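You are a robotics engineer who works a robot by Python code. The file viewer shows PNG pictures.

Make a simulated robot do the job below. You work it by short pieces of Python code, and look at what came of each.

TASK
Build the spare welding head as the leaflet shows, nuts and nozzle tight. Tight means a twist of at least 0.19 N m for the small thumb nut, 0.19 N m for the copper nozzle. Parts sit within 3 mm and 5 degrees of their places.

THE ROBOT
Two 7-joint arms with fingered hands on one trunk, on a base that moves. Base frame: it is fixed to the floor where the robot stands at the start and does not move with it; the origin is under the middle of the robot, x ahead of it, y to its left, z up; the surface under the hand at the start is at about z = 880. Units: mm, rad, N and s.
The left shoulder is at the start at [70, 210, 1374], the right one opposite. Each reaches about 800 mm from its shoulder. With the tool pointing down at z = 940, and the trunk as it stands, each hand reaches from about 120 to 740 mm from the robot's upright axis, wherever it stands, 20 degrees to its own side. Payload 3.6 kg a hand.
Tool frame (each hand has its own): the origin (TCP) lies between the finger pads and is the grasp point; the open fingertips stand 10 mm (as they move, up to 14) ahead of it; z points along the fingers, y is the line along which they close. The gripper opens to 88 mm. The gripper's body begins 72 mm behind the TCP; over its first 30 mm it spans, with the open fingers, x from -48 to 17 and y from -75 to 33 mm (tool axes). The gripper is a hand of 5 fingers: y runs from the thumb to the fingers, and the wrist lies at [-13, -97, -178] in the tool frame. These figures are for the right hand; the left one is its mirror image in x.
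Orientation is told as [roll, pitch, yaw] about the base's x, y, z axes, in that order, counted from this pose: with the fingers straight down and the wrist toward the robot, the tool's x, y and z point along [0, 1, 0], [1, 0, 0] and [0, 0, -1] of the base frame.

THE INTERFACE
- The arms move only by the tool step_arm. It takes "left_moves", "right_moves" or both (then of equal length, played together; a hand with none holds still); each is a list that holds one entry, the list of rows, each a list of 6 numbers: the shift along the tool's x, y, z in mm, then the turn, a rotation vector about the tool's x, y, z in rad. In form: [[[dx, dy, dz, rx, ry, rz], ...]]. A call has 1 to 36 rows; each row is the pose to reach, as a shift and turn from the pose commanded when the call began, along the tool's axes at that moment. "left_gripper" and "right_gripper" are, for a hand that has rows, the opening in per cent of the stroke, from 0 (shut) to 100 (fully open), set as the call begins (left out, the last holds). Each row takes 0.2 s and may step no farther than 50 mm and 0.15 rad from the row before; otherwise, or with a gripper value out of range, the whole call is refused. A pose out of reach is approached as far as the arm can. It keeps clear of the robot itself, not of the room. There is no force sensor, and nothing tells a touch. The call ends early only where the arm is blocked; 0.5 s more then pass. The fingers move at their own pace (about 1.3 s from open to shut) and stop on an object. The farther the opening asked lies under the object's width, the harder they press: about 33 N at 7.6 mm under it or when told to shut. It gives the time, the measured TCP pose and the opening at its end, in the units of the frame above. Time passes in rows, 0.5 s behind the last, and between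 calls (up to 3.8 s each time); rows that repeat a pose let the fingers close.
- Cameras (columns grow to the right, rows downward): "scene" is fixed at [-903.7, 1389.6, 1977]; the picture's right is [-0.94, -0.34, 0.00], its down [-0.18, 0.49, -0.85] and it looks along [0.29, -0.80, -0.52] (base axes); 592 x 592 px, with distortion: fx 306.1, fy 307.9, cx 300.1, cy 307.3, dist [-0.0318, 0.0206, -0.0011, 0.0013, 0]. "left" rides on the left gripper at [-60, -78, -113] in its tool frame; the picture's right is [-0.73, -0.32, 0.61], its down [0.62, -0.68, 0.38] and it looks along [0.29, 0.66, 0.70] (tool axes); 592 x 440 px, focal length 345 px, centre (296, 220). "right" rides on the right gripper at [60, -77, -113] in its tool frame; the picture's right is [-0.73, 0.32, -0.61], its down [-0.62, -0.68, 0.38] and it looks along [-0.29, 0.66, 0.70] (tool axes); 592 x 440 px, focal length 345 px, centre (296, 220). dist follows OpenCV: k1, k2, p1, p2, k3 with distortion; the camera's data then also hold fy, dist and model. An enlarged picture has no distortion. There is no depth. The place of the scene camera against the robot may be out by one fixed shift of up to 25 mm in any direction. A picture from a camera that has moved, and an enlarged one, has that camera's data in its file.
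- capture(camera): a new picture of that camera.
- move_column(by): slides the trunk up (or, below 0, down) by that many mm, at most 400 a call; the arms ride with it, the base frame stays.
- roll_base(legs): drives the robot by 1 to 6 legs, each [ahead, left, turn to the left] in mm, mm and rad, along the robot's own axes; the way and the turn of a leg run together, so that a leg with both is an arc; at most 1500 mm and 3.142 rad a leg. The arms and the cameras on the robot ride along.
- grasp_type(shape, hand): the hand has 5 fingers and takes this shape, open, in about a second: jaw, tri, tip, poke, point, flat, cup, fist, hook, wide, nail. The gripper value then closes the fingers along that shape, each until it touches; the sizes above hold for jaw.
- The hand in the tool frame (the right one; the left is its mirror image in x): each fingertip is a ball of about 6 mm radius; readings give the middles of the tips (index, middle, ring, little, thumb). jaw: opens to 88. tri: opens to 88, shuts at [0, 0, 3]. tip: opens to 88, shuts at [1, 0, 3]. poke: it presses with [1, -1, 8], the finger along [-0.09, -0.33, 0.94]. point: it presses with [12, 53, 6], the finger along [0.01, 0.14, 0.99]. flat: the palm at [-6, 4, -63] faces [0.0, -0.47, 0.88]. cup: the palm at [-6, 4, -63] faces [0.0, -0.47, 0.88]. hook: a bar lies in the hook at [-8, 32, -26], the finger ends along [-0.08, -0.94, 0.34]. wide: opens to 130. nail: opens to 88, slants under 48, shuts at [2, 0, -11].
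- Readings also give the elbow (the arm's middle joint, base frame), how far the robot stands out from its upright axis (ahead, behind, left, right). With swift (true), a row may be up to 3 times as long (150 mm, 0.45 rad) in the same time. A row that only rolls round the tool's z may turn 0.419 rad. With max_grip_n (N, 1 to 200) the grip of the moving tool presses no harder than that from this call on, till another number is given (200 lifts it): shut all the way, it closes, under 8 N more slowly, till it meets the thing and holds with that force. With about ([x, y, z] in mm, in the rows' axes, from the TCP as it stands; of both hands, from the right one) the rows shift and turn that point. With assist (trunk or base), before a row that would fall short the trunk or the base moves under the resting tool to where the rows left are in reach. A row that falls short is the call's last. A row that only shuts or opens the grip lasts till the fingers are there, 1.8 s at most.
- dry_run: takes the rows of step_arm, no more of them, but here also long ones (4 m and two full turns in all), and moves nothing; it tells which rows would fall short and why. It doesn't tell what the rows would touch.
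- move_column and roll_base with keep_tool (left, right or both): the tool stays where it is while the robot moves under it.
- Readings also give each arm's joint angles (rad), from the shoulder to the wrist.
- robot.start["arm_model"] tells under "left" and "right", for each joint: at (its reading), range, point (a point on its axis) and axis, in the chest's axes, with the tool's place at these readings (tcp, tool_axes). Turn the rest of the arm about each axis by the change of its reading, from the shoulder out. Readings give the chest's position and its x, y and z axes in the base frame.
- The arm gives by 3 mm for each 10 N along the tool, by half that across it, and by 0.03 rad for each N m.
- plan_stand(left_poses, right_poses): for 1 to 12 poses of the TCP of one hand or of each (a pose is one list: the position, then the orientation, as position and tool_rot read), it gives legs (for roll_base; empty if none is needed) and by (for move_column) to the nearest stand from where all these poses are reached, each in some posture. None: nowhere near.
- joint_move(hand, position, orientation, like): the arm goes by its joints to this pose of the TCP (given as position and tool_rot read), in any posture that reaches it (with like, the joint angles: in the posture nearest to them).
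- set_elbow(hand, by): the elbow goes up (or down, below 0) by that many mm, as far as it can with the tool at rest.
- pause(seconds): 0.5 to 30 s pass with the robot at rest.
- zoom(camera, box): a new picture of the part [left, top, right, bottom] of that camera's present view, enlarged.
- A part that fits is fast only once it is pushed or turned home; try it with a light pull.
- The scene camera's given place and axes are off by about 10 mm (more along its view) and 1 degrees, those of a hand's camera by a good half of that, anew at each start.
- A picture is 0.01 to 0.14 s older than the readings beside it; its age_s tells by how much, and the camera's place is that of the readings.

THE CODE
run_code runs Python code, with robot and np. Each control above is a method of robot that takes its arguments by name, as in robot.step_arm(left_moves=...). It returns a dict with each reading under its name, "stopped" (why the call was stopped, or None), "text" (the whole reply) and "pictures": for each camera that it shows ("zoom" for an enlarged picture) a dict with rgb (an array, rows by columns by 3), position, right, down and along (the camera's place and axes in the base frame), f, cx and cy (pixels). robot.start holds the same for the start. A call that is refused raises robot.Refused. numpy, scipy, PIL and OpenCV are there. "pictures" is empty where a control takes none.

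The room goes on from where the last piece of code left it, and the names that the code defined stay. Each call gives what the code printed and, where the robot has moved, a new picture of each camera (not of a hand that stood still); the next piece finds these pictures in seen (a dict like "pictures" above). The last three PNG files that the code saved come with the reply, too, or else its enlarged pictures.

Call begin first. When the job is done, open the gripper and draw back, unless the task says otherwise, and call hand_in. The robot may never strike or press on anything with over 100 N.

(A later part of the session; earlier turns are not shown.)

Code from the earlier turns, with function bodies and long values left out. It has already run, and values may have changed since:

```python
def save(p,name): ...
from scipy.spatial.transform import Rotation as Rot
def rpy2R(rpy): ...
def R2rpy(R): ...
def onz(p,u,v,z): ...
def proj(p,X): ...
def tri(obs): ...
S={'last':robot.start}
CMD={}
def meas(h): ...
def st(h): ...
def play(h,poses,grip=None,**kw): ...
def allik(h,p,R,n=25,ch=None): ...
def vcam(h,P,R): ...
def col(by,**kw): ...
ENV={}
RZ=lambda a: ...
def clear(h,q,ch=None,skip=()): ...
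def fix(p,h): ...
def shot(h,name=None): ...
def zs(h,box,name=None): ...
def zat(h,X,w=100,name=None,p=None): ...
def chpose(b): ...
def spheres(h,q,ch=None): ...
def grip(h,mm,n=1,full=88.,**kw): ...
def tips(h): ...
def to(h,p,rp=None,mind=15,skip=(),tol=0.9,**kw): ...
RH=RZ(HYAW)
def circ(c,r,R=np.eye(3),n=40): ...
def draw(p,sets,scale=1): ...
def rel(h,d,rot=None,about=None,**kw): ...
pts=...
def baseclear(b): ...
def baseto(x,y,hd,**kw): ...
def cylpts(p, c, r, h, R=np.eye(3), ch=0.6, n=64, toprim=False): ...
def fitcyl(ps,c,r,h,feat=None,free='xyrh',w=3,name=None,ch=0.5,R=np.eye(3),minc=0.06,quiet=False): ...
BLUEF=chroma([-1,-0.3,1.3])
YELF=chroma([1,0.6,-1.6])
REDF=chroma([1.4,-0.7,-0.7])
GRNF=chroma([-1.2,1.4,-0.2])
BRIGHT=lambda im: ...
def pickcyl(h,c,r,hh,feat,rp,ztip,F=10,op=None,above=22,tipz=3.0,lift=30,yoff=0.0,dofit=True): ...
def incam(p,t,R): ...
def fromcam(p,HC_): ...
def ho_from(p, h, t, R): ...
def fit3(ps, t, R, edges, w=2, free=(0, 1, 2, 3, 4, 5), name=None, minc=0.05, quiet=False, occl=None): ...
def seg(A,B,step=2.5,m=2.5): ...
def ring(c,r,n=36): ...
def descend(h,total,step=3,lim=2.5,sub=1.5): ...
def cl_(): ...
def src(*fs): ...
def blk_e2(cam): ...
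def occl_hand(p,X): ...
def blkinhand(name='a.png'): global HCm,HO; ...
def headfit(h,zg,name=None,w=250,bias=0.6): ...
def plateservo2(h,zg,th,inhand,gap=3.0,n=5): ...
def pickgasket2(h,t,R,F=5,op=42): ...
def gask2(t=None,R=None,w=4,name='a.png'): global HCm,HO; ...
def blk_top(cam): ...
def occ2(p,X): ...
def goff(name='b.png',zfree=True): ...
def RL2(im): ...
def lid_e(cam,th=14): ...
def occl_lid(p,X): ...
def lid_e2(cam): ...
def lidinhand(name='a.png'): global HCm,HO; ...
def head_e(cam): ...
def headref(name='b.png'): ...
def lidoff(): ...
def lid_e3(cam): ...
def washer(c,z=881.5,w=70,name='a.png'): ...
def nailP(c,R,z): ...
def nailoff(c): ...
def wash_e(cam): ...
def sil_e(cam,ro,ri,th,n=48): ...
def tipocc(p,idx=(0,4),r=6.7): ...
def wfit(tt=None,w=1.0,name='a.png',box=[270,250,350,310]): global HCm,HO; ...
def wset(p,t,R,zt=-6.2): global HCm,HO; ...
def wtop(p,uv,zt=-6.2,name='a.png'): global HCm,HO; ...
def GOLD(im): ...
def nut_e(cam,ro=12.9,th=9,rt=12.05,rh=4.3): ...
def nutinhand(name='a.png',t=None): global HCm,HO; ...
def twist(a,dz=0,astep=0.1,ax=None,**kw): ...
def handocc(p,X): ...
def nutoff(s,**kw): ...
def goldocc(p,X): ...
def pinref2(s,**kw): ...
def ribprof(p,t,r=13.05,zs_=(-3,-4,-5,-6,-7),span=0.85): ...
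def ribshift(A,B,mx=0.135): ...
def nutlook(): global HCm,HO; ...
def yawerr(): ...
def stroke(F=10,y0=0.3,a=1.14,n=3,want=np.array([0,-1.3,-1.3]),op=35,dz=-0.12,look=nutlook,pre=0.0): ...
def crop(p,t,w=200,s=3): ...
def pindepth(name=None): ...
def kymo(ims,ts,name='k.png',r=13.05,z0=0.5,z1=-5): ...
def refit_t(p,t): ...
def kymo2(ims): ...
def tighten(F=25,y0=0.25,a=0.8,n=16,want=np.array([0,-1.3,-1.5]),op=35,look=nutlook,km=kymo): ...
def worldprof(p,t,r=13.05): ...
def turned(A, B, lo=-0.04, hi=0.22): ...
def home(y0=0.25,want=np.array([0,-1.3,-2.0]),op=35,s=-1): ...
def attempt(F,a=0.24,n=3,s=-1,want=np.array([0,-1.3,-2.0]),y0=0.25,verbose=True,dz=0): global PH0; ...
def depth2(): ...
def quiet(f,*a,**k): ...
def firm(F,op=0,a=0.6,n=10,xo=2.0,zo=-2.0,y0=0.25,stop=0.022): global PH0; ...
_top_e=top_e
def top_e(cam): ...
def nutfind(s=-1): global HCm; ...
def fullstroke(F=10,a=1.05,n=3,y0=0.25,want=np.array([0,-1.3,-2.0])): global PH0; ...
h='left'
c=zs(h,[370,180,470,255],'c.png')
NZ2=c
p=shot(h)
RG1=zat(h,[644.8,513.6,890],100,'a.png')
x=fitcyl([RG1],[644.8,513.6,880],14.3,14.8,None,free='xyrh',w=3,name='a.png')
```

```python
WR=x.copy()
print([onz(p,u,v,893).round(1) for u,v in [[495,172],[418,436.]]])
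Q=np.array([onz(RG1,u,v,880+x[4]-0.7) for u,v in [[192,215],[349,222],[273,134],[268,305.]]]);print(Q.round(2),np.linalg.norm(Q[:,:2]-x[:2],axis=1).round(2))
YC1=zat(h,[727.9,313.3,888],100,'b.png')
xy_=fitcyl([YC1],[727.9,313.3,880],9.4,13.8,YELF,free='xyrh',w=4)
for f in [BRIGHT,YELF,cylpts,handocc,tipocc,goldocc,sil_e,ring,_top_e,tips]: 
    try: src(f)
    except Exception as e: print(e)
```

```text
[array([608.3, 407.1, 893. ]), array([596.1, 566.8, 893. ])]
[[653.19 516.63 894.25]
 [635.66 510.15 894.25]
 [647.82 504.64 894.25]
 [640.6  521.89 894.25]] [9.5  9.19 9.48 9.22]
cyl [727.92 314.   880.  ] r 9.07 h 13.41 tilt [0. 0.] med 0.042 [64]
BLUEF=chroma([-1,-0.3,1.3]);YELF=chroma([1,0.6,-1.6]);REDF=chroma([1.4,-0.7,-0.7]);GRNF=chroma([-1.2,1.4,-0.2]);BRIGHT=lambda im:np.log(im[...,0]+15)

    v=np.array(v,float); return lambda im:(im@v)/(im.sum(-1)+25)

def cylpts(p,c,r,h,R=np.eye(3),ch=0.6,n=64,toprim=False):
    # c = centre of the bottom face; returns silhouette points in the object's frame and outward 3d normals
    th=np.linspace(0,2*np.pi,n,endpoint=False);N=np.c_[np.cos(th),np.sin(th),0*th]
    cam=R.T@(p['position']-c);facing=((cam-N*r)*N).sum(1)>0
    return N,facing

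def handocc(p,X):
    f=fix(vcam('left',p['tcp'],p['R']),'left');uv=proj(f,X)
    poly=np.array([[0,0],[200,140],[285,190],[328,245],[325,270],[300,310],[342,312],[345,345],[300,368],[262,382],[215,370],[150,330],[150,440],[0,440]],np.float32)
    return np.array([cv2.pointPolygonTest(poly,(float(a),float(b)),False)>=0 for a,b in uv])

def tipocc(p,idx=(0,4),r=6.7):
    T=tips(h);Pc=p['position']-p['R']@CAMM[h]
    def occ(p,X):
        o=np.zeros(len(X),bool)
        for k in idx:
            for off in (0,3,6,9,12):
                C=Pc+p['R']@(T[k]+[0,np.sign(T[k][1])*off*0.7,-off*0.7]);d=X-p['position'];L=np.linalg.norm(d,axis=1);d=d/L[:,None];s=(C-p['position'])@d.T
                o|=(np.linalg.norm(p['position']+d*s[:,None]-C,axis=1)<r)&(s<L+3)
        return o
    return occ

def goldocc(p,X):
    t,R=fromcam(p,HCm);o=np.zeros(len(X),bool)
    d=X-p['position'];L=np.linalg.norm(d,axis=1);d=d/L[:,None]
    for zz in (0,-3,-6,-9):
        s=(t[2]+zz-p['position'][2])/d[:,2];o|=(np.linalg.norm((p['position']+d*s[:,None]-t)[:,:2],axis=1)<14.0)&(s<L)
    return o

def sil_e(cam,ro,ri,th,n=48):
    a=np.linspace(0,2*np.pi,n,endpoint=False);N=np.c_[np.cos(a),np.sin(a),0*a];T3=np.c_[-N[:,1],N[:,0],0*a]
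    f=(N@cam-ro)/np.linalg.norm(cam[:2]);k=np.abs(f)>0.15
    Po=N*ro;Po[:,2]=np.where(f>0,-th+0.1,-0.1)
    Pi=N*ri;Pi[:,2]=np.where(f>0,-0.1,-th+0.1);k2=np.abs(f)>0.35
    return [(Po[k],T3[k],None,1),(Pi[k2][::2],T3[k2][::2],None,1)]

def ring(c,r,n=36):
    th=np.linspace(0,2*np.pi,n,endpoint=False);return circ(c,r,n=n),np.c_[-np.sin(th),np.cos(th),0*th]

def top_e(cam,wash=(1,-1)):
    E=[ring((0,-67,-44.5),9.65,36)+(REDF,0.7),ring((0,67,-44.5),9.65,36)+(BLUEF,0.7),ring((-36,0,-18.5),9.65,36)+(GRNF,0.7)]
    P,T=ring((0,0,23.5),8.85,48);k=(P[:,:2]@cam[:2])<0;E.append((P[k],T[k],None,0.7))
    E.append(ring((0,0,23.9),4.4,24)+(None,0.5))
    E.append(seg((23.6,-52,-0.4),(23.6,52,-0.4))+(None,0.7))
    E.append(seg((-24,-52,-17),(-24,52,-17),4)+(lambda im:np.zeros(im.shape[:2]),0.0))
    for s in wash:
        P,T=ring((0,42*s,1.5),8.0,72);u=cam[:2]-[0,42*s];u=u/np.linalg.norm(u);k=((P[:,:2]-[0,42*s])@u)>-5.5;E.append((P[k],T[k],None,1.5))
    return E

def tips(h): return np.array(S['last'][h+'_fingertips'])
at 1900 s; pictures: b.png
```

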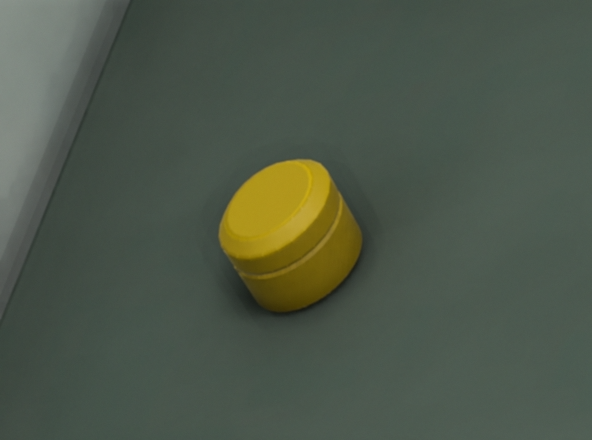

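```python
c=pickcyl(h,WR[:3],14.27,14.95,None,[0,0,-0.6],888.7,F=10,op=42,yoff=-1.3,lift=30)
p=zat(h,meas(h)[0],150,'a.png')
```

```text
left t 1901.5 pos [646.2 512.1 912. ] rpy [-0.004, -0.003, -0.601] open 42.6 err [ 0.88  -0.587 -1.7  ] q [1.25, 0.969, -1.812, 1.37, 1.716, -0.408, -0.337]
cyl [643.06 512.76 880.  ] r 14.27 h 14.95 tilt [0. 0.] med 0.045 [64]
left t 1903.4 pos [644.  512.1 897.5] rpy [0.002, 0.004, -0.599] open 42.6 err [-0.13   0.078 -0.2  ] q [1.22, 0.949, -1.81, 1.344, 1.707, -0.389, -0.34]
left t 1904.4 pos [644.7 512.3 893.4] rpy [0.002, 0.004, -0.599] open 42.6 err [0.57  0.278 1.7  ] q [1.203, 0.941, -1.801, 1.326, 1.721, -0.384, -0.365]
left t 1906.7 pos [643.3 511.8 892.9] rpy [0.002, 0.004, -0.599] open 21.2 err [-0.83  -0.222  1.2  ] q [1.203, 0.939, -1.801, 1.326, 1.719, -0.384, -0.361]
[[-6.7, 15.0, 2.6], [7.2, 16.9, 3.2], [20.9, -6.0, -51.6], [29.9, -5.5, -56.9], [0.6, -19.1, 3.2]]
left t 1908.0 pos [644.2 511.2 922.4] rpy [0.002, 0.004, -0.599] open 21.7 err [ 0.07  -0.822  0.7  ] q [1.269, 0.988, -1.806, 1.41, 1.655, -0.433, -0.274]
at 1908 s; pictures: scene, left, c.png, b.png, a.png
```

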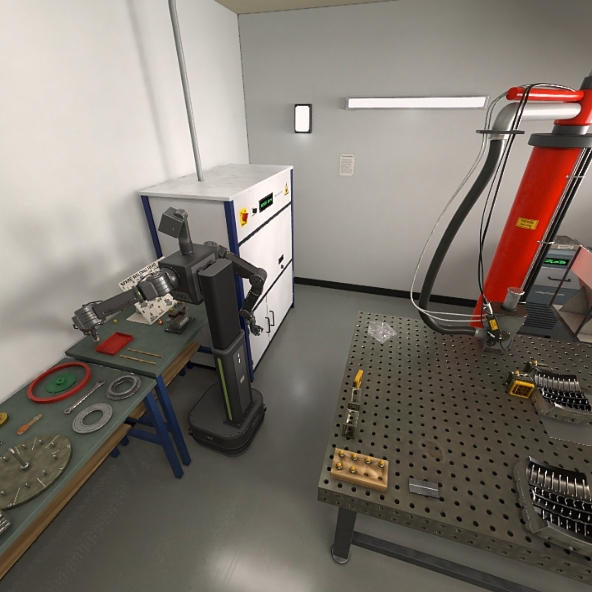

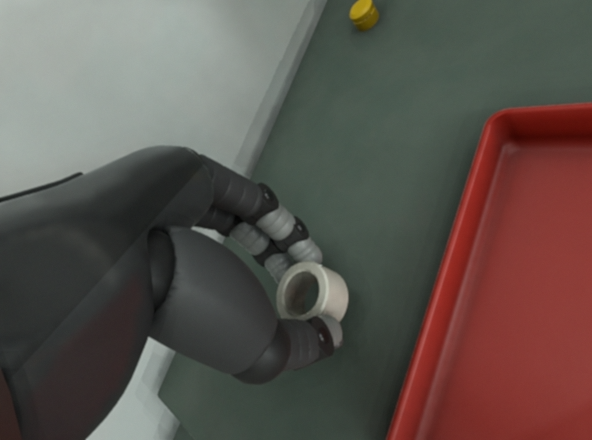

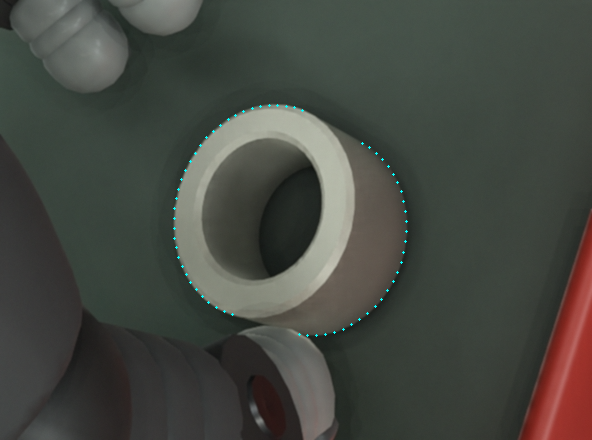

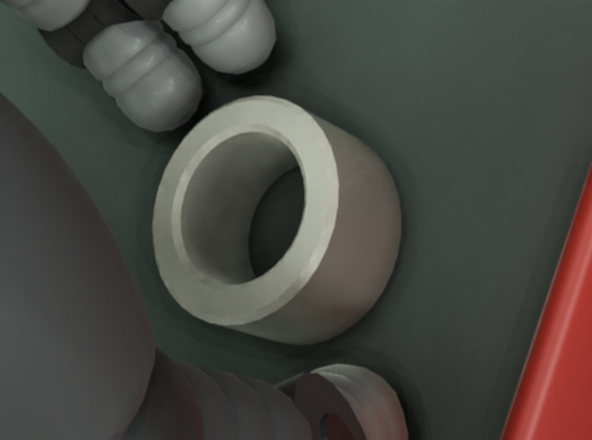

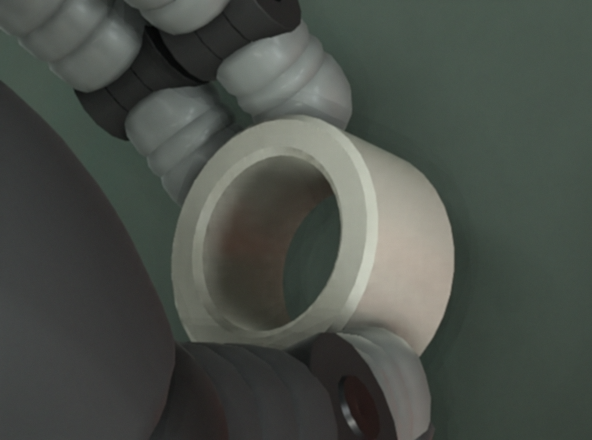

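```python
def wring_e(cam,ro=14.27,ri=9.35,H=14.95,n=64):
    # origin: centre of the bottom face
    a=np.linspace(0,2*np.pi,n,endpoint=False);N=np.c_[np.cos(a),np.sin(a),0*a];T3=np.c_[-N[:,1],N[:,0],0*a]
    f=(N@cam-ro)/np.linalg.norm(cam[:2]);E=[]
    k=f>0.12;E.append((N[k]*(ro-0.1)+[0,0,0.45],T3[k],None,1))
    k=f<-0.15;E.append((N[k]*(ro-0.45)+[0,0,H-0.1],T3[k],None,1))
    g=(N@cam)/np.linalg.norm(cam[:2])
    k=g>0.3;E.append((N[k]*(ri+0.3)+[0,0,H-0.25],T3[k],None,0.6))
    k=g<-0.85;E.append((N[k]*(ri+0.05)+[0,0,0.6],T3[k],None,1))
    u=cam[:2]/np.linalg.norm(cam[:2]);al=np.arccos(ro/np.linalg.norm(cam[:2]))
    for s in (1,-1):
        d=RZ(s*al)@np.r_[u,0];E.append(seg(d*ro+[0,0,1.5],d*ro+[0,0,H-1.5],6)+(None,1))
    return E
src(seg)
def ringinhand(name='a.png'):
    P_,R_=meas(h);z=zat(h,P_,150)
    oc0=tipocc(z,idx=(4,));oc=lambda p,X:oc0(p,X)|(proj(fix(vcam('left',p['tcp'],p['R']),'left'),X)[:,1]>317)
    t,R=fit3([z],P_+R_@[0,-0.5,12.5],np.eye(3),wring_e,w=2.5,free=(0,1,2),occl=oc,quiet=True)
    t,R=fit3([z],t,R,wring_e,w=1.2,free=(0,1,2,3,4),occl=oc,name=name)
    print('in tool',ho_from(z,h,t,R)[0].round(2));return incam(z,t,R),ho_from(z,h,t,R)
HCm,HO=ringinhand()
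```

```text
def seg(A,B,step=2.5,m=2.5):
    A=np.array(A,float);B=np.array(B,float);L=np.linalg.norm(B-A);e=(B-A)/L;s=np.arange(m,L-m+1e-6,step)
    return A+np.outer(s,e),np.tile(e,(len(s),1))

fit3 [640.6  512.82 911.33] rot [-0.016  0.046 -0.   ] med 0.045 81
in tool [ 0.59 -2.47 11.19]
at 1908 s; pictures: a.png
```

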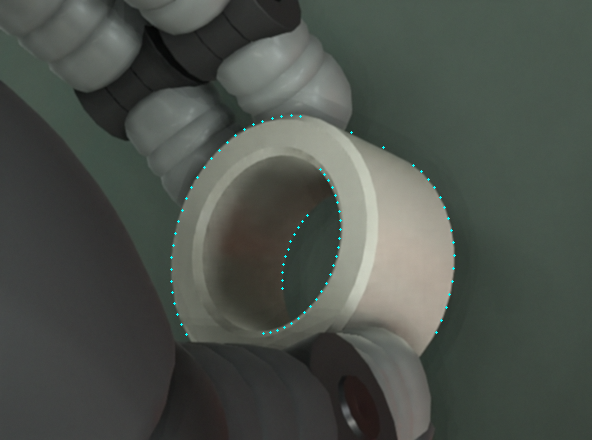

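```python
to(h,[635,520,1000],tol=None,step=25,mind=None)
to(h,[572,570,1050],tol=None,step=30)
col(45); st(h)
baseto(-180,-70,0); st(h)
HCm,HO=ringinhand()
```

```text
left t 1909.2 pos [ 635.3  520.  1001.1] rpy [0.002, 0.004, -0.599] open 21.7 err [0.3 0.  1.1] q [1.431, 1.117, -1.794, 1.588, 1.614, -0.586, -0.185]
left t 1910.7 pos [ 572.   569.6 1050.6] rpy [0.002, 0.004, -0.599] open 21.7 err [ 0.  -0.4  0.6] q [1.491, 1.405, -1.735, 1.812, 1.665, -0.71, -0.278]
chest [80.1, 214.9, 1354.0]
left t 1911.9 pos [ 571.2  570.3 1095.5] rpy [0.002, 0.004, -0.599] open 21.7 err [0. 0. 0.] q [1.52, 1.401, -1.77, 1.808, 1.67, -0.705, -0.278]
base [-176.3, -71.9, 0.002] [-181.7, -72.4, 1354.5]
left t 1914.8 pos [ 309.8  283.3 1096.8] rpy [0.002, 0.0, -0.599] open 22.4 err [0. 0. 0.] q [1.52, 1.403, -1.77, 1.81, 1.672, -0.702, -0.281]
fit3 [ 307.57  286.86 1084.7 ] rot [0.009 0.02  0.   ] med 0.042 76
in tool [ 1.7  -2.67 11.03]
at 1915 s; pictures: scene, right, left, a.png
```

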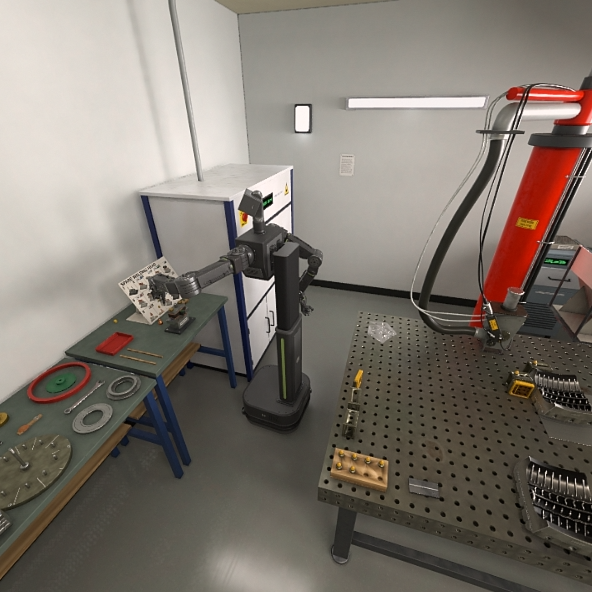

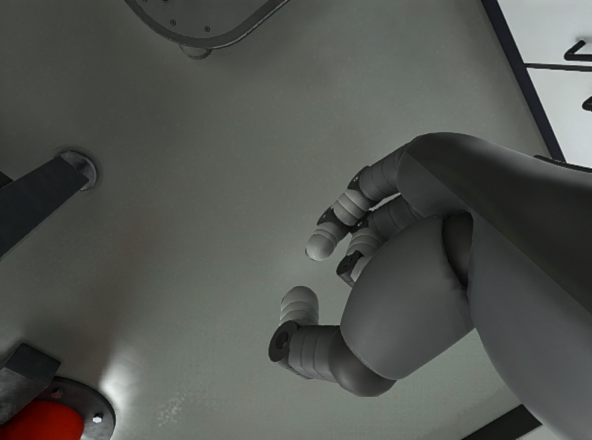

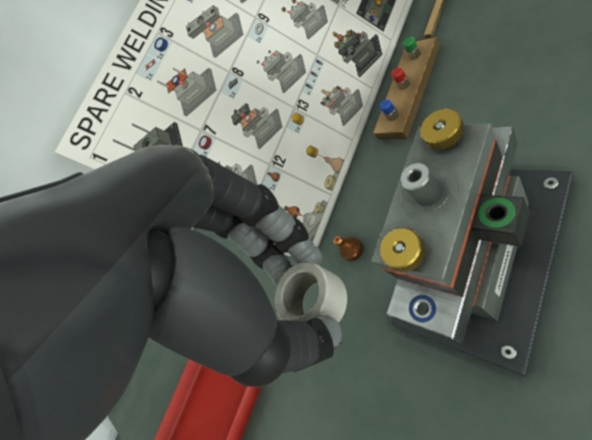

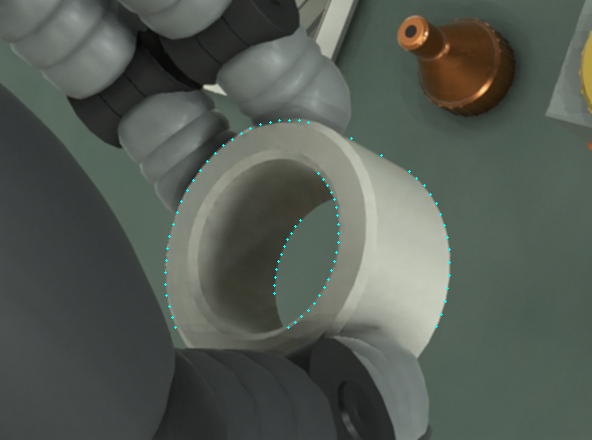

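```python
def levelR(HO,yaw):
    # tool orientation with this yaw that makes the held part's axis vertical
    R0=rpy2R([0,0,yaw]);ax=R0@HO[1][:,2];v=np.cross(ax,[0,0,1.]);return Rot.from_rotvec(v).as_matrix()@R0
Rt=levelR(HO,-0.1);print(R2rpy(Rt))
Pt=np.array([317.5,197.3,1037+16])-Rt@HO[0]
to(h,[Pt[0],Pt[1],1095],Rt,mind=None,tol=None,step=25)
to(h,Pt,Rt,mind=None,tol=0.9,step=10)
HCm,HO=ringinhand()
z=zs(h,[250,200,540,415],'b.png')
```

```text
[ 0.006 -0.022 -0.1  ]
left t 1916.4 pos [ 321.8  196.2 1093.5] rpy [0.011, -0.024, -0.103] open 22.4 err [ 2.063  0.894 -1.5  ] q [1.461, 1.225, -1.731, 2.082, 0.829, -0.937, 1.019]
left t 1918.9 pos [ 320.5  196.3 1063.6] rpy [0.004, -0.014, -0.095] open 21.4 err [ 0.763  0.994 -0.472] q [1.424, 1.199, -1.784, 2.046, 0.756, -0.885, 1.079]
fit3 [ 317.69  197.82 1053.47] rot [-0.008  0.002 -0.   ] med 0.043 78
in tool [ 1.77 -2.55 11.24]
at 1919 s; pictures: scene, left, a.png, b.png
```

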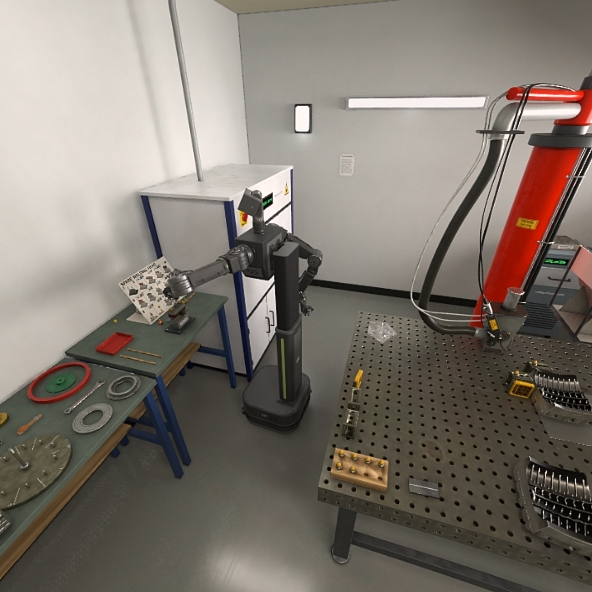

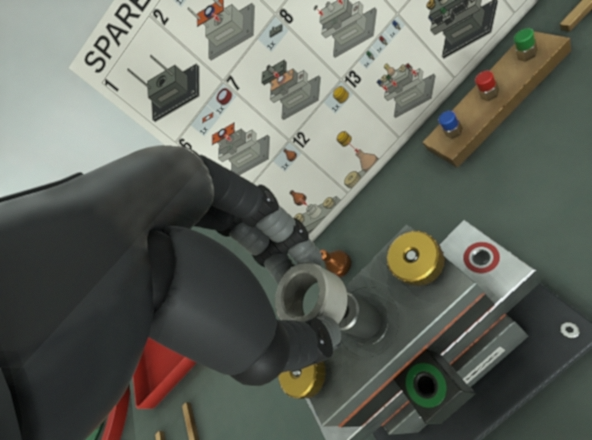

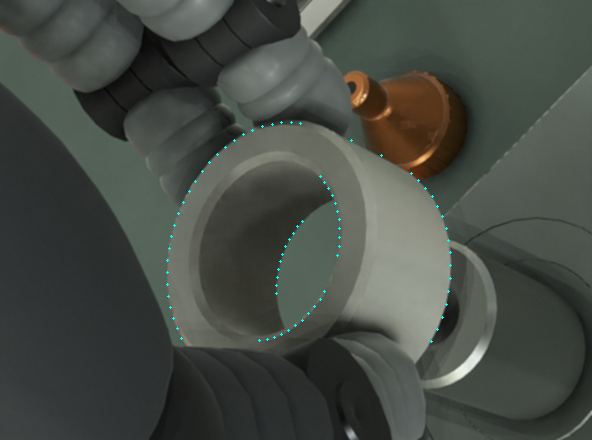

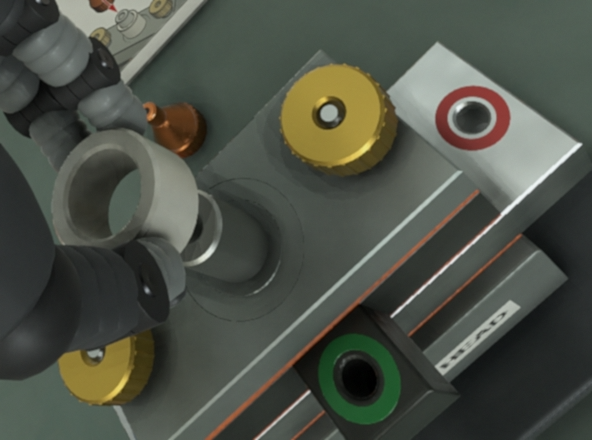

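```python
def partocc(r,z0,z1):
    # occlusion by the held round part (HCm), z0..z1 along its axis
    def occ(p,X):
        t,R=fromcam(p,HCm);o=np.zeros(len(X),bool);d=X-p['position'];L=np.linalg.norm(d,axis=1);d=d/L[:,None]
        for zz in np.linspace(z0,z1,6):
            s=(t[2]+zz-p['position'][2])/d[:,2];o|=(np.linalg.norm((p['position']+d*s[:,None]-t)[:,:2],axis=1)<r)&(s<L)
        return o
    return occ
def head2_e(cam):
    E=[ring((0,-67,-44.5),9.65,36)+(REDF,0.7),ring((0,67,-44.5),9.65,36)+(BLUEF,0.7),ring((-36,0,-18.5),9.65,36)+(GRNF,0.7)]
    P,T=ring((0,0,0),18.12,60);u=cam[:2]/np.linalg.norm(cam[:2]);k=(P[:,:2]@u)>-9;E.append((P[k],T[k],None,0.7))
    E.append(seg((23.6,-52,-0.4),(23.6,52,-0.4))+(None,0.5))
    return E
def spig_e(cam):
    E=[];P,T=ring((0,0,-0.8),9.0,72);u=cam[:2]/np.linalg.norm(cam[:2]);k=(P[:,:2]@u)>2;E.append((P[k],T[k],None,1))
    al=np.arccos(9/np.linalg.norm(cam[:2]))
    for s in (1,-1):
        d=RZ(s*al)@np.r_[u,0];E.append(seg(d*9+[0,0,-22],d*9+[0,0,-2],1.5,0)+(None,1))
    return E
oc=lambda p,X:partocc(15.0,0,15)(p,X)|handocc(p,X)
t,R=fit3([z],[317,197.3,1013.5],RZ(0.082),head2_e,w=3,free=(0,1),occl=oc)
t,R=fit3([z],t,R,head2_e,w=1.5,free=(0,1,2),occl=oc,name='b.png')
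z2=zs(h,[315,270,415,344])
print(fromcam(z,HCm)[0].round(2))
save(draw(z2,[(circ(t+[0,0,23.2],9.0),(0,255,255)),(circ(t+[0,0,0],9.0),(255,255,0)),(circ(t+[0,0,0],12.0),(255,0,255))]),'a.png');save(z2['rgb'],'c.png')
```

```text
fit3 [ 316.49  197.76 1013.5 ] rot [0.    0.    0.082] med 0.178 122
fit3 [ 317.12  197.9  1011.84] rot [0.    0.    0.082] med 0.087 124
[ 317.69  197.82 1053.47]
at 1919 s; pictures: b.png, a.png, c.png
```

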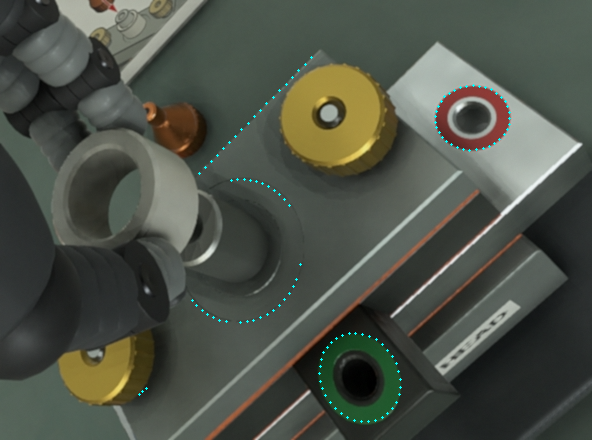

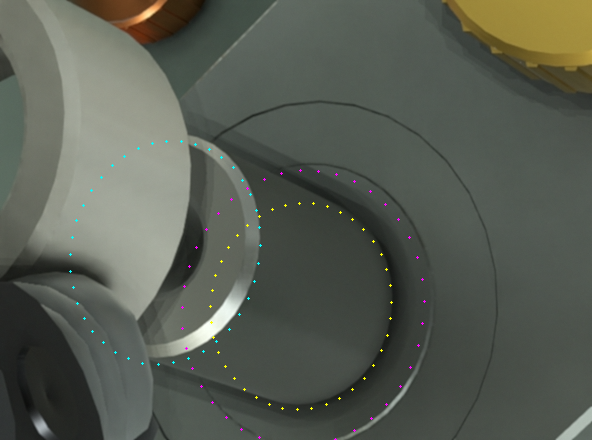

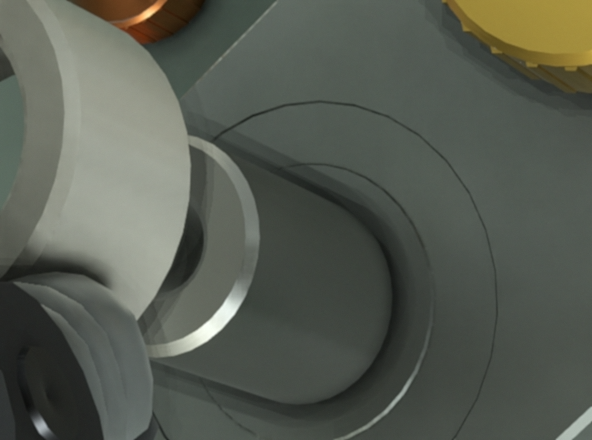

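```python
def spig_e(cam):   # origin: lid top, on the axis
    E=[];u=cam[:2]/np.linalg.norm(cam[:2])
    P,T=ring((0,0,SPH-0.8),9.0,72);k=(P[:,:2]@u)>1;E.append((P[k],T[k],None,1))
    P,T=ring((0,0,0),9.0,48);k=(P[:,:2]@u)>2;E.append((P[k],T[k],None,0.7))
    P,T=ring((0,0,0),18.12,72);k=(P[:,:2]@u)>-9;E.append((P[k],T[k],None,0.7))
    al=np.arccos(9/np.linalg.norm(cam[:2]))
    for s in (1,-1):
        d=RZ(s*al)@np.r_[u,0];E.append(seg(d*9+[0,0,2],d*9+[0,0,SPH-3],1.5,0)+(None,0.7))
    return E
for SPH in (23.5,24,24.5):
    ts,_=fit3([z2],t,np.eye(3),spig_e,w=0.8,free=(0,1,2),occl=oc,minc=0.03,name='a.png')
SPH=24
ts,_=fit3([z2],t,np.eye(3),spig_e,w=0.8,free=(0,1),occl=oc,minc=0.03,name='a.png')
print((fromcam(z2,HCm)[0]-ts).round(2))
```

```text
fit3 [ 316.24  196.77 1014.97] rot [0. 0. 0.] med 0.061 100
fit3 [ 316.99  197.27 1013.  ] rot [0. 0. 0.] med 0.026 103
fit3 [ 317.23  197.41 1012.07] rot [0. 0. 0.] med 0.039 104
fit3 [ 317.53  197.61 1011.84] rot [0. 0. 0.] med 0.044 101
[ 0.16  0.21 41.63]
at 1919 s; pictures: a.png
```

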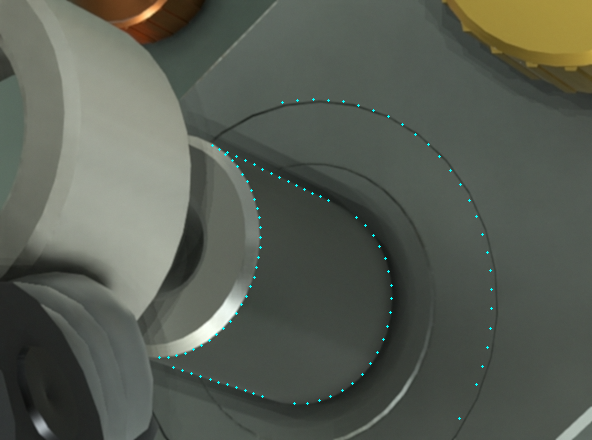

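```python
def spigoff(r=15.0,z0=0,z1=15,name='a.png'):
    oc=lambda p,X:partocc(r,z0,z1)(p,X)|handocc(p,X)
    z=zs(h,[270,205,560,420])
    t,R=fit3([z],[317.2,197.6,1012.3],RZ(0.082),head2_e,w=2.5,free=(0,1),occl=oc,quiet=True)
    t,R=fit3([z],t,R,head2_e,w=1.2,free=(0,1,2),occl=oc,name='b.png')
    z2=zat(h,[317.2,197.6,1020],130)
    ts,_=fit3([z2],t,np.eye(3),spig_e,w=1.0,free=(0,1),occl=oc,minc=0.03,name=name)
    tp,Rp=fromcam(z2,HCm);d=tp-ts-[0,0,SPH];print('off',d.round(2),'tilt',Rp[:2,2].round(3));return d
rel(h,[-0.3,-0.3,-14.5],step=4);st(h)
d=spigoff()
```

```text
left t 1920.1 pos [ 319.2  195.3 1052.1] rpy [0.004, -0.014, -0.095] open 20.7 err [-0.237  0.294  2.528] q [1.388, 1.189, -1.789, 2.03, 0.714, -0.862, 1.105]
fit3 [ 317.12  198.02 1011.74] rot [0.    0.    0.082] med 0.077 110
fit3 [ 317.14  197.5  1011.74] rot [0. 0. 0.] med 0.108 71
off [-0.33  0.03  3.59] tilt [0.004 0.007]
at 1920 s; pictures: scene, left, b.png, a.png
```

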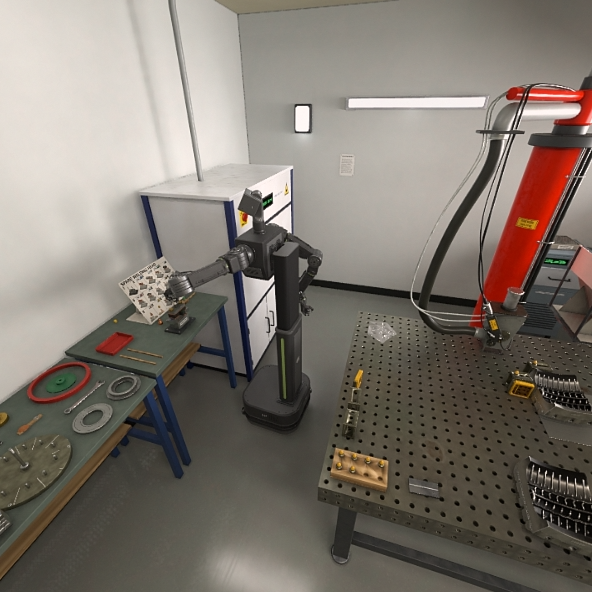

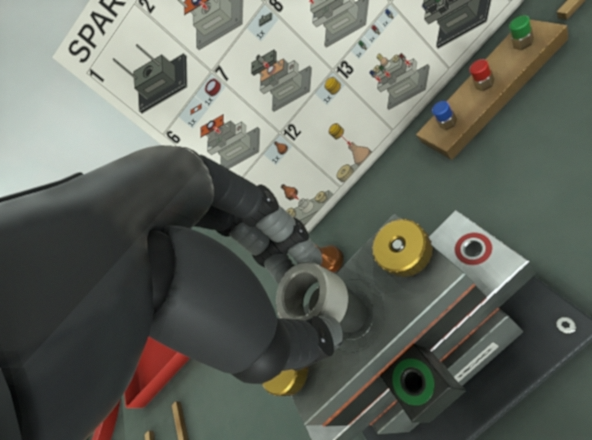

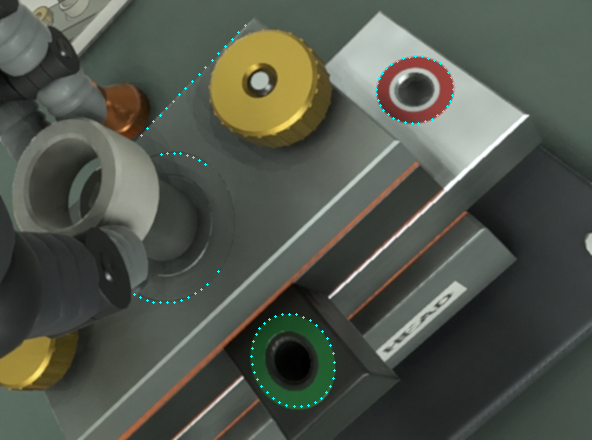

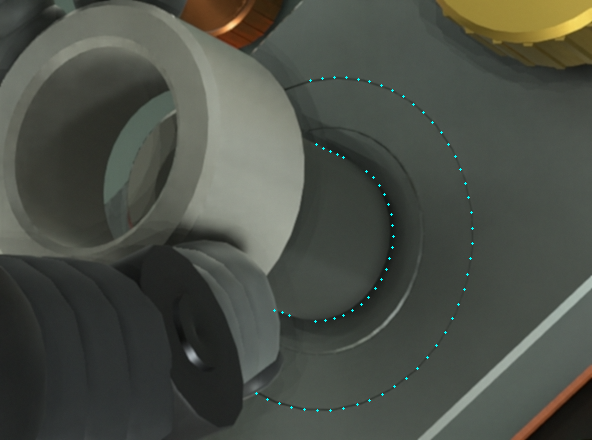

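```python
ok=descend(h,9,step=3)
HC2,HO2=ringinhand('c.png')
d=spigoff()
```

```text
z 1047.5 err [-0.1 -0.6  0.9] drot [-0.001  0.008  0.005] open 20.7
 z 1046.3 err [ 1.4 -0.5  2.7] drot [0.001 0.004 0.003] open 19.2
 z 1044.0 err [ 0.2 -1.6  3.4] drot [-0.001  0.004  0.002] open 17.7
fit3 [ 318.61  195.23 1031.13] rot [-0.037 -0.042  0.001] med 0.109 50
in tool [ 1.02 -1.02 11.9 ]
fit3 [ 316.57  198.42 1011.18] rot [0.    0.    0.082] med 0.093 111
fit3 [ 316.56  197.87 1011.18] rot [0. 0. 0.] med 0.1 56
off [-0.03 -1.4  -3.67] tilt [0.002 0.007]
at 1923 s; pictures: scene, left, c.png, b.png, a.png
```

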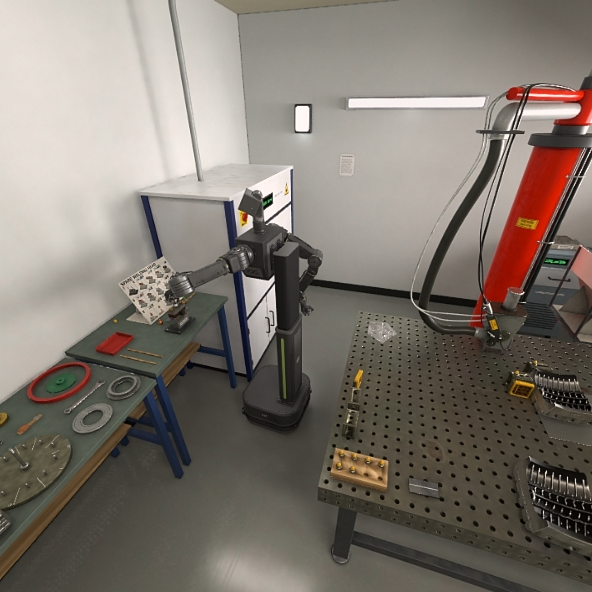

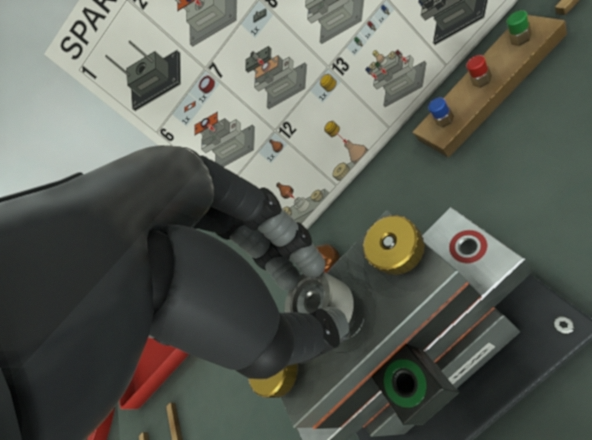

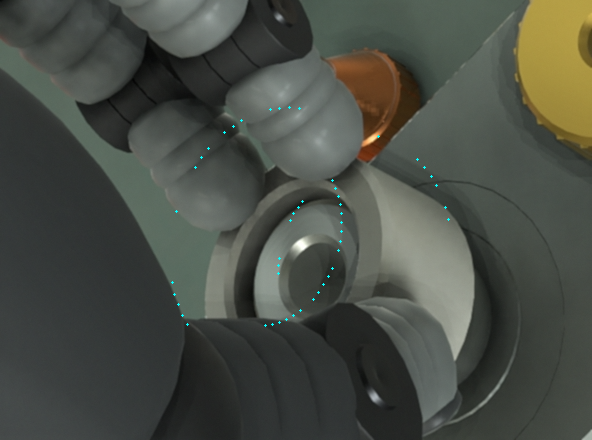

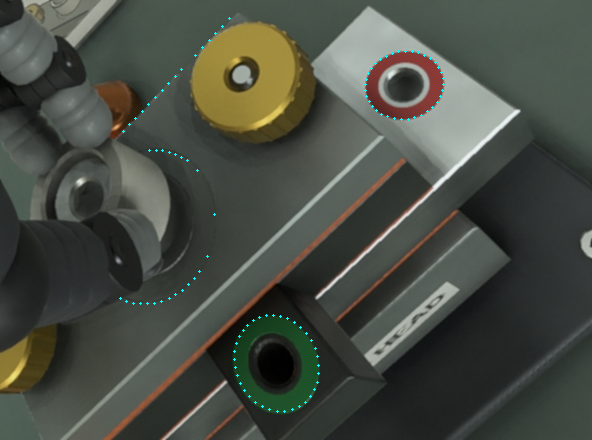

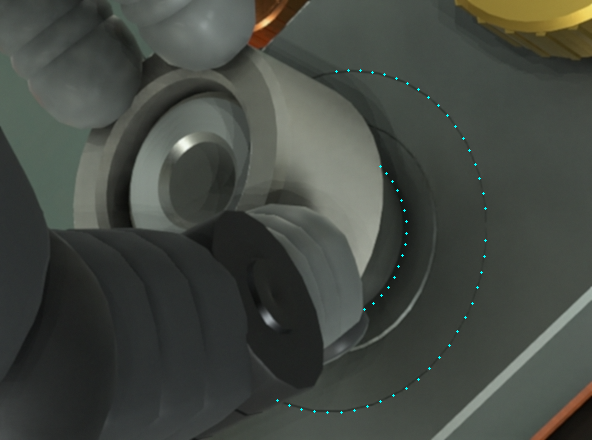

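```python
ok=descend(h,6,step=3)
zat(h,[317,197.5,1022],150,'c.png')
grip(h,36,3,max_grip_n=200) if False else play(h,[CMD[h]]*3,grip=36/0.88)
st(h)
rel(h,[0,0,35],step=8);st(h)
z=zat(h,[317,197.5,1022],120,'a.png')
```

```text
z 1040.3 err [-0.2 -1.5  2.7] drot [-0.001  0.004  0.002] open 17.8
 z 1037.4 err [-1.  -1.6  2.8] drot [-0.001  0.006  0.002] open 17.6
left t 1925.7 pos [ 321.2  196.  1036.2] rpy [0.006, -0.013, -0.095] open 35.6 err [1.763 0.994 1.628] q [1.351, 1.173, -1.792, 2.004, 0.672, -0.838, 1.127]
left t 1927.2 pos [ 319.5  194.8 1070.5] rpy [0.006, -0.013, -0.097] open 35.6 err [ 0.063 -0.206  0.928] q [1.414, 1.206, -1.754, 2.056, 0.77, -0.901, 1.063]
at 1927 s; pictures: scene, left, c.png, a.png
```

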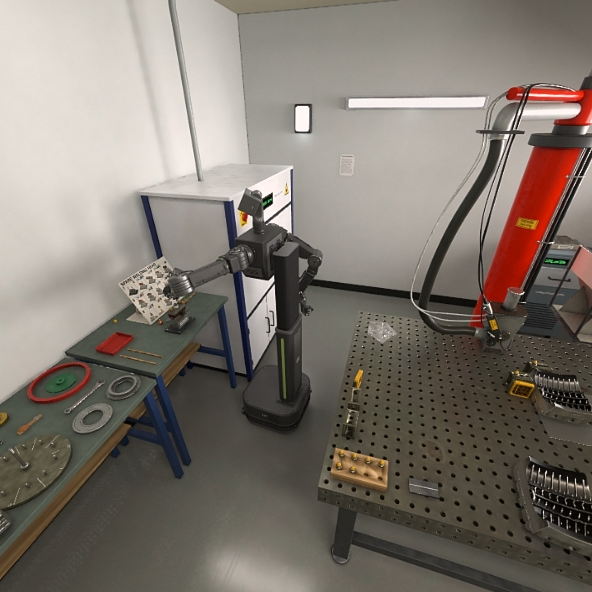

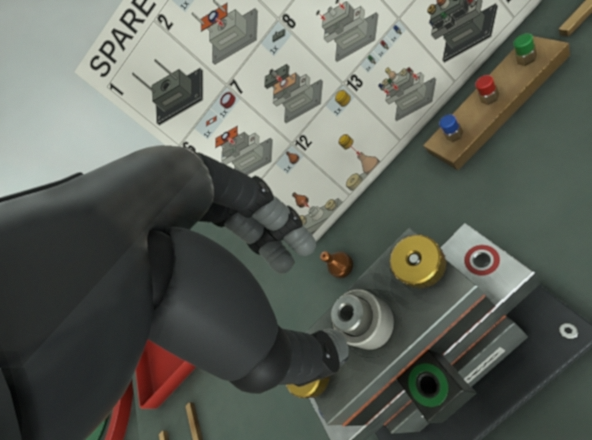

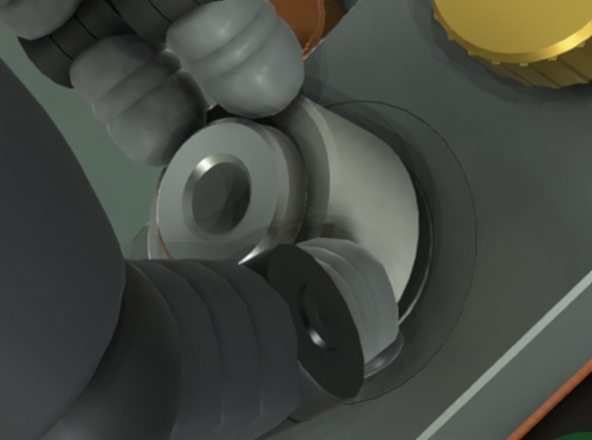

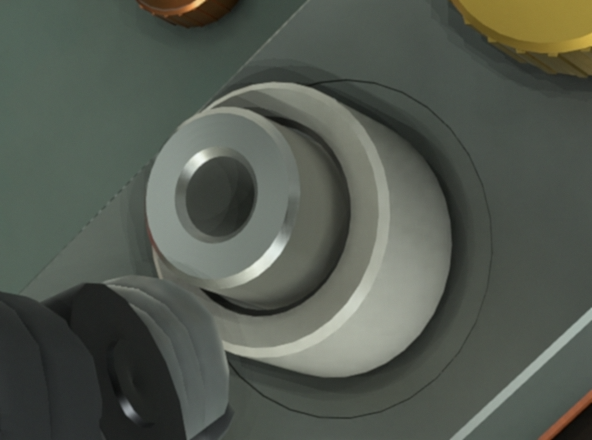

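```python
def sp2_e(cam):
    E=[];u=cam[:2]/np.linalg.norm(cam[:2])
    P,T=ring((0,0,SPH-0.8),9.0,72);k=(P[:,:2]@u)>1;E.append((P[k],T[k],None,1))
    P,T=ring((0,0,SPH-0.1),8.3,72);k=(P[:,:2]@u)<-3;E.append((P[k],T[k],None,1))
    P,T=ring((0,0,0),18.12,72);k=(P[:,:2]@u)>-2;E.append((P[k],T[k],None,0.7))
    return E
ts,_=fit3([z],[317,197.5,1012.3],np.eye(3),sp2_e,w=1.5,free=(0,1,2),occl=handocc,name='b.png')
def wr2_e(cam):
    E=wring_e(cam);u=cam[:2]/np.linalg.norm(cam[:2])
    P,T=ring((0,0,14.95-0.75),14.27,72);k=(P[:,:2]@u)>2
    return [E[0],E[4],E[5],(P[k],T[k],None,1)]
tw,Rw=fit3([z],ts,np.eye(3),wr2_e,w=1.5,free=(0,1,2),occl=handocc,name='a.png');print((tw-ts).round(2))
NZ3=zat(h,[443.6,230.2,895],70,'c.png')
```

```text
fit3 [ 315.77  196.65 1014.39] rot [0. 0. 0.] med 0.059 86
fit3 [ 317.27  197.82 1010.31] rot [0. 0. 0.] med 0.073 63
[ 1.5   1.18 -4.08]
at 1927 s; pictures: b.png, a.png, c.png
```

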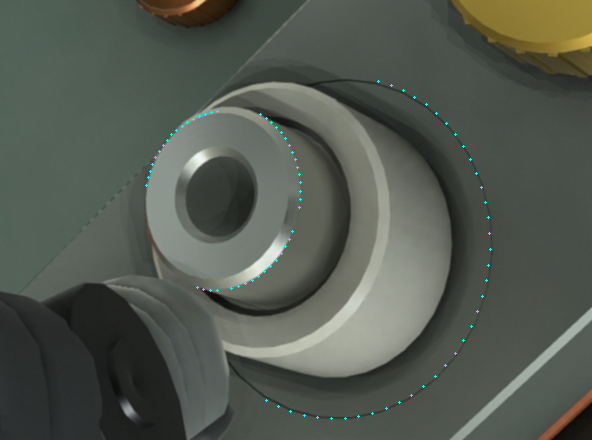

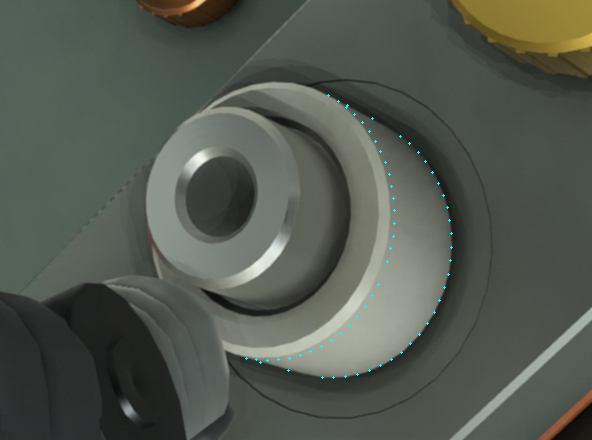

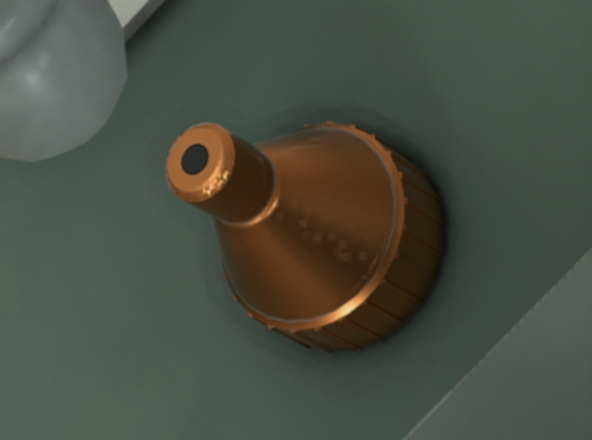

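```python
tw,Rw=fit3([z],ts,np.eye(3),wr2_e,w=1.0,free=(2,),occl=handocc,name='a.png');print('ring over lid',(tw-ts).round(2))
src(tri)
print(tri([(NZ2,219.5,147.5),(NZ3,194.5,159)]) if True else None)
```

```text
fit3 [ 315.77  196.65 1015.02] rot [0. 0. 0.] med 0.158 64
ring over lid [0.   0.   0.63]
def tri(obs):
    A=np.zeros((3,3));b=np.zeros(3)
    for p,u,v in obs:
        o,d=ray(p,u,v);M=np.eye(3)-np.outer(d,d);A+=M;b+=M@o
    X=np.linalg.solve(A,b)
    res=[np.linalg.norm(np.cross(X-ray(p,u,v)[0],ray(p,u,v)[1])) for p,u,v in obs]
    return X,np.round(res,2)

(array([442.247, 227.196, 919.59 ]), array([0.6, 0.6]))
at 1927 s; pictures: a.png
```

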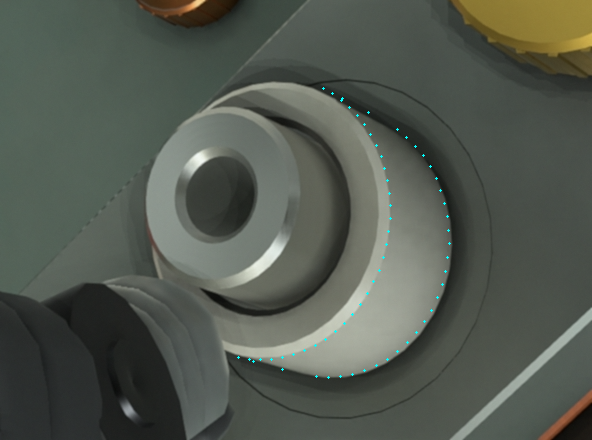

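```python
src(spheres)
NZP=np.array([443.3,229.0,880])
for b in [(-40,150,0,-60),(-40,60,0,-60),(-100,60,0,-40),(-60,0,0,-60),(-100,-10,0,-40),(-180,-70,0,-21)]:
    print(b,baseclear(b).min().round())
    for yw in (-1.7,-1.45,-1.2):
        out=[]
        for z_ in (890,1000,1090):
            r_=allik(h,[NZP[0],NZP[1],z_],rpy2R([0,0,yw]),n=10,ch=chpose(b))
            r_=[o for o in r_ if o[0][5]<0 and o[0][0]>0]
            if r_:
                cl=clear(h,r_[0][0],ch=chpose(b),skip=('table','clutter'));k=min(cl,key=lambda k:cl[k][0])
                out.append((float(round(r_[0][1],2)),r_[0][0].round(2).tolist(),k,cl[k]))
            else: out.append(None)
        print('  ',yw,out[0],[o and o[0] for o in out])
```

```text
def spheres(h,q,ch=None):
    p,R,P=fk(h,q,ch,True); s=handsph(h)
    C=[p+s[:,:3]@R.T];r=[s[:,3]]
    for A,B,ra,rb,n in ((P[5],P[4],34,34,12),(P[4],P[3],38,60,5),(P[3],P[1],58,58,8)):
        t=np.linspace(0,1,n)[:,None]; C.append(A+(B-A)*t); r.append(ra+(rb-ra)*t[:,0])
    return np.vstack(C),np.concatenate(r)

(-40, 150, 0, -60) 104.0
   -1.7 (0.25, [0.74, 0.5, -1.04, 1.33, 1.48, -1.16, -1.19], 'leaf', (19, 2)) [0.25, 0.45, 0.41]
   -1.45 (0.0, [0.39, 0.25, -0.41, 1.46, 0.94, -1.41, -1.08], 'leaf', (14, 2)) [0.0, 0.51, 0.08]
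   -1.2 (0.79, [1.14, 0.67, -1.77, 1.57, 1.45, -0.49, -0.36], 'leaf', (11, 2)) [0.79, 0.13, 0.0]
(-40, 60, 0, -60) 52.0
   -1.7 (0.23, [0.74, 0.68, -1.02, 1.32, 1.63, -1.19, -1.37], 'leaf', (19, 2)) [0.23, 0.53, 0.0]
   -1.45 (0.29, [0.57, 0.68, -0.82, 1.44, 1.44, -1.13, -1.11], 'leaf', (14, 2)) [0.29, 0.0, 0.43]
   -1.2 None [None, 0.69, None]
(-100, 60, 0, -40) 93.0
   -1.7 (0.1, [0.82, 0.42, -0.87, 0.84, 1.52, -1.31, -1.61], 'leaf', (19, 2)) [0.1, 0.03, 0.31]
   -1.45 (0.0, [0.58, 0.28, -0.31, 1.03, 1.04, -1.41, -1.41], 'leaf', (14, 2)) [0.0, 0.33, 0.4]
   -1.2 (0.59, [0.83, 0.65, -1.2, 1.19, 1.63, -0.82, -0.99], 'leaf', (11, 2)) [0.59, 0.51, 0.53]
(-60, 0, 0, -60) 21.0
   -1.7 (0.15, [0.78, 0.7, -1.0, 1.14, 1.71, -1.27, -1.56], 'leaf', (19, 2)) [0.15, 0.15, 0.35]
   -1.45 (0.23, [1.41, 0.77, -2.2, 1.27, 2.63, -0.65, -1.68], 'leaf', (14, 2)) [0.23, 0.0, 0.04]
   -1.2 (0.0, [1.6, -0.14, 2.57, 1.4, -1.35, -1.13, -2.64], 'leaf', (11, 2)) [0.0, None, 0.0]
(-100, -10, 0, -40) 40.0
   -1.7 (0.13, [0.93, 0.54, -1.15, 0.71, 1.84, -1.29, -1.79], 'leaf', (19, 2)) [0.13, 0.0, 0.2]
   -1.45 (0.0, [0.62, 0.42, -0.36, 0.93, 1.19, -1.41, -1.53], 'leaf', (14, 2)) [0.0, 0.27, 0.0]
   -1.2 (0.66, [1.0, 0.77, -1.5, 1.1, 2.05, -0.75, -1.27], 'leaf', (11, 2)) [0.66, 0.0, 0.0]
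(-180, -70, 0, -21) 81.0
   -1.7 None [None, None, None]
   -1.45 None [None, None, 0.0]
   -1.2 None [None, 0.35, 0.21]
at 1927 s; pictures: none, as the robot has not moved
```

```python
ENV['head']=(np.array([317.,198.,959.]),RH,np.array([26.,55.,79.]))
to(h,[318,197,1100],[0,0,-0.1],tol=None,mind=None,step=20)
to(h,[290,230,1100],[0,0,-0.6],tol=None)
baseto(-40,150,0);st(h)
col(-35);st(h)
to(h,[430,320,1060],[0,0,-1.45],tol=None)
to(h,[443,245,985],[0,0,-1.45],tol=None,step=25,grip=44/0.88)
p=shot(h);NZ4=zat(h,[443.3,229,895],110,'a.png')
```

```text
left t 1928.1 pos [ 318.9  196.7 1100.3] rpy [-0.004, 0.003, -0.105] open 35.6 err [ 0.9 -0.3  0.3] q [1.473, 1.232, -1.717, 2.077, 0.897, -0.949, 0.976]
left t 1929.7 pos [ 291.   231.1 1101.2] rpy [-0.001, 0.002, -0.601] open 35.6 err [1.  1.1 1.2] q [1.485, 1.395, -1.724, 1.997, 1.443, -0.717, 0.023]
base [-44.5, 147.3, 0.003] [-44.8, 150.1, 1355.4]
left t 1932.0 pos [ 427.   452.5 1100.9] rpy [-0.002, 0.004, -0.598] open 35.6 err [0. 0. 0.] q [1.485, 1.395, -1.726, 1.995, 1.443, -0.717, 0.023]
chest [-46.1, 149.4, 1322.9]
left t 1933.1 pos [ 426.8  452.  1067.4] rpy [0.0, 0.004, -0.598] open 35.6 err [0. 0. 0.] q [1.487, 1.396, -1.731, 1.997, 1.44, -0.714, 0.024]
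left t 1935.2 pos [ 429.3  318.8 1059.5] rpy [-0.001, -0.004, -1.45] open 35.6 err [-0.7 -1.2 -0.5] q [1.4, 1.005, -1.616, 1.789, 1.92, -0.922, -0.85]
left t 1936.9 pos [441.8 244.1 984.8] rpy [0.002, -0.001, -1.45] open 42.5 err [-1.2 -0.9 -0.2] q [1.321, 0.761, -1.719, 1.66, 1.798, -0.738, -0.754]
at 1937 s; pictures: scene, right, left, a.png
```

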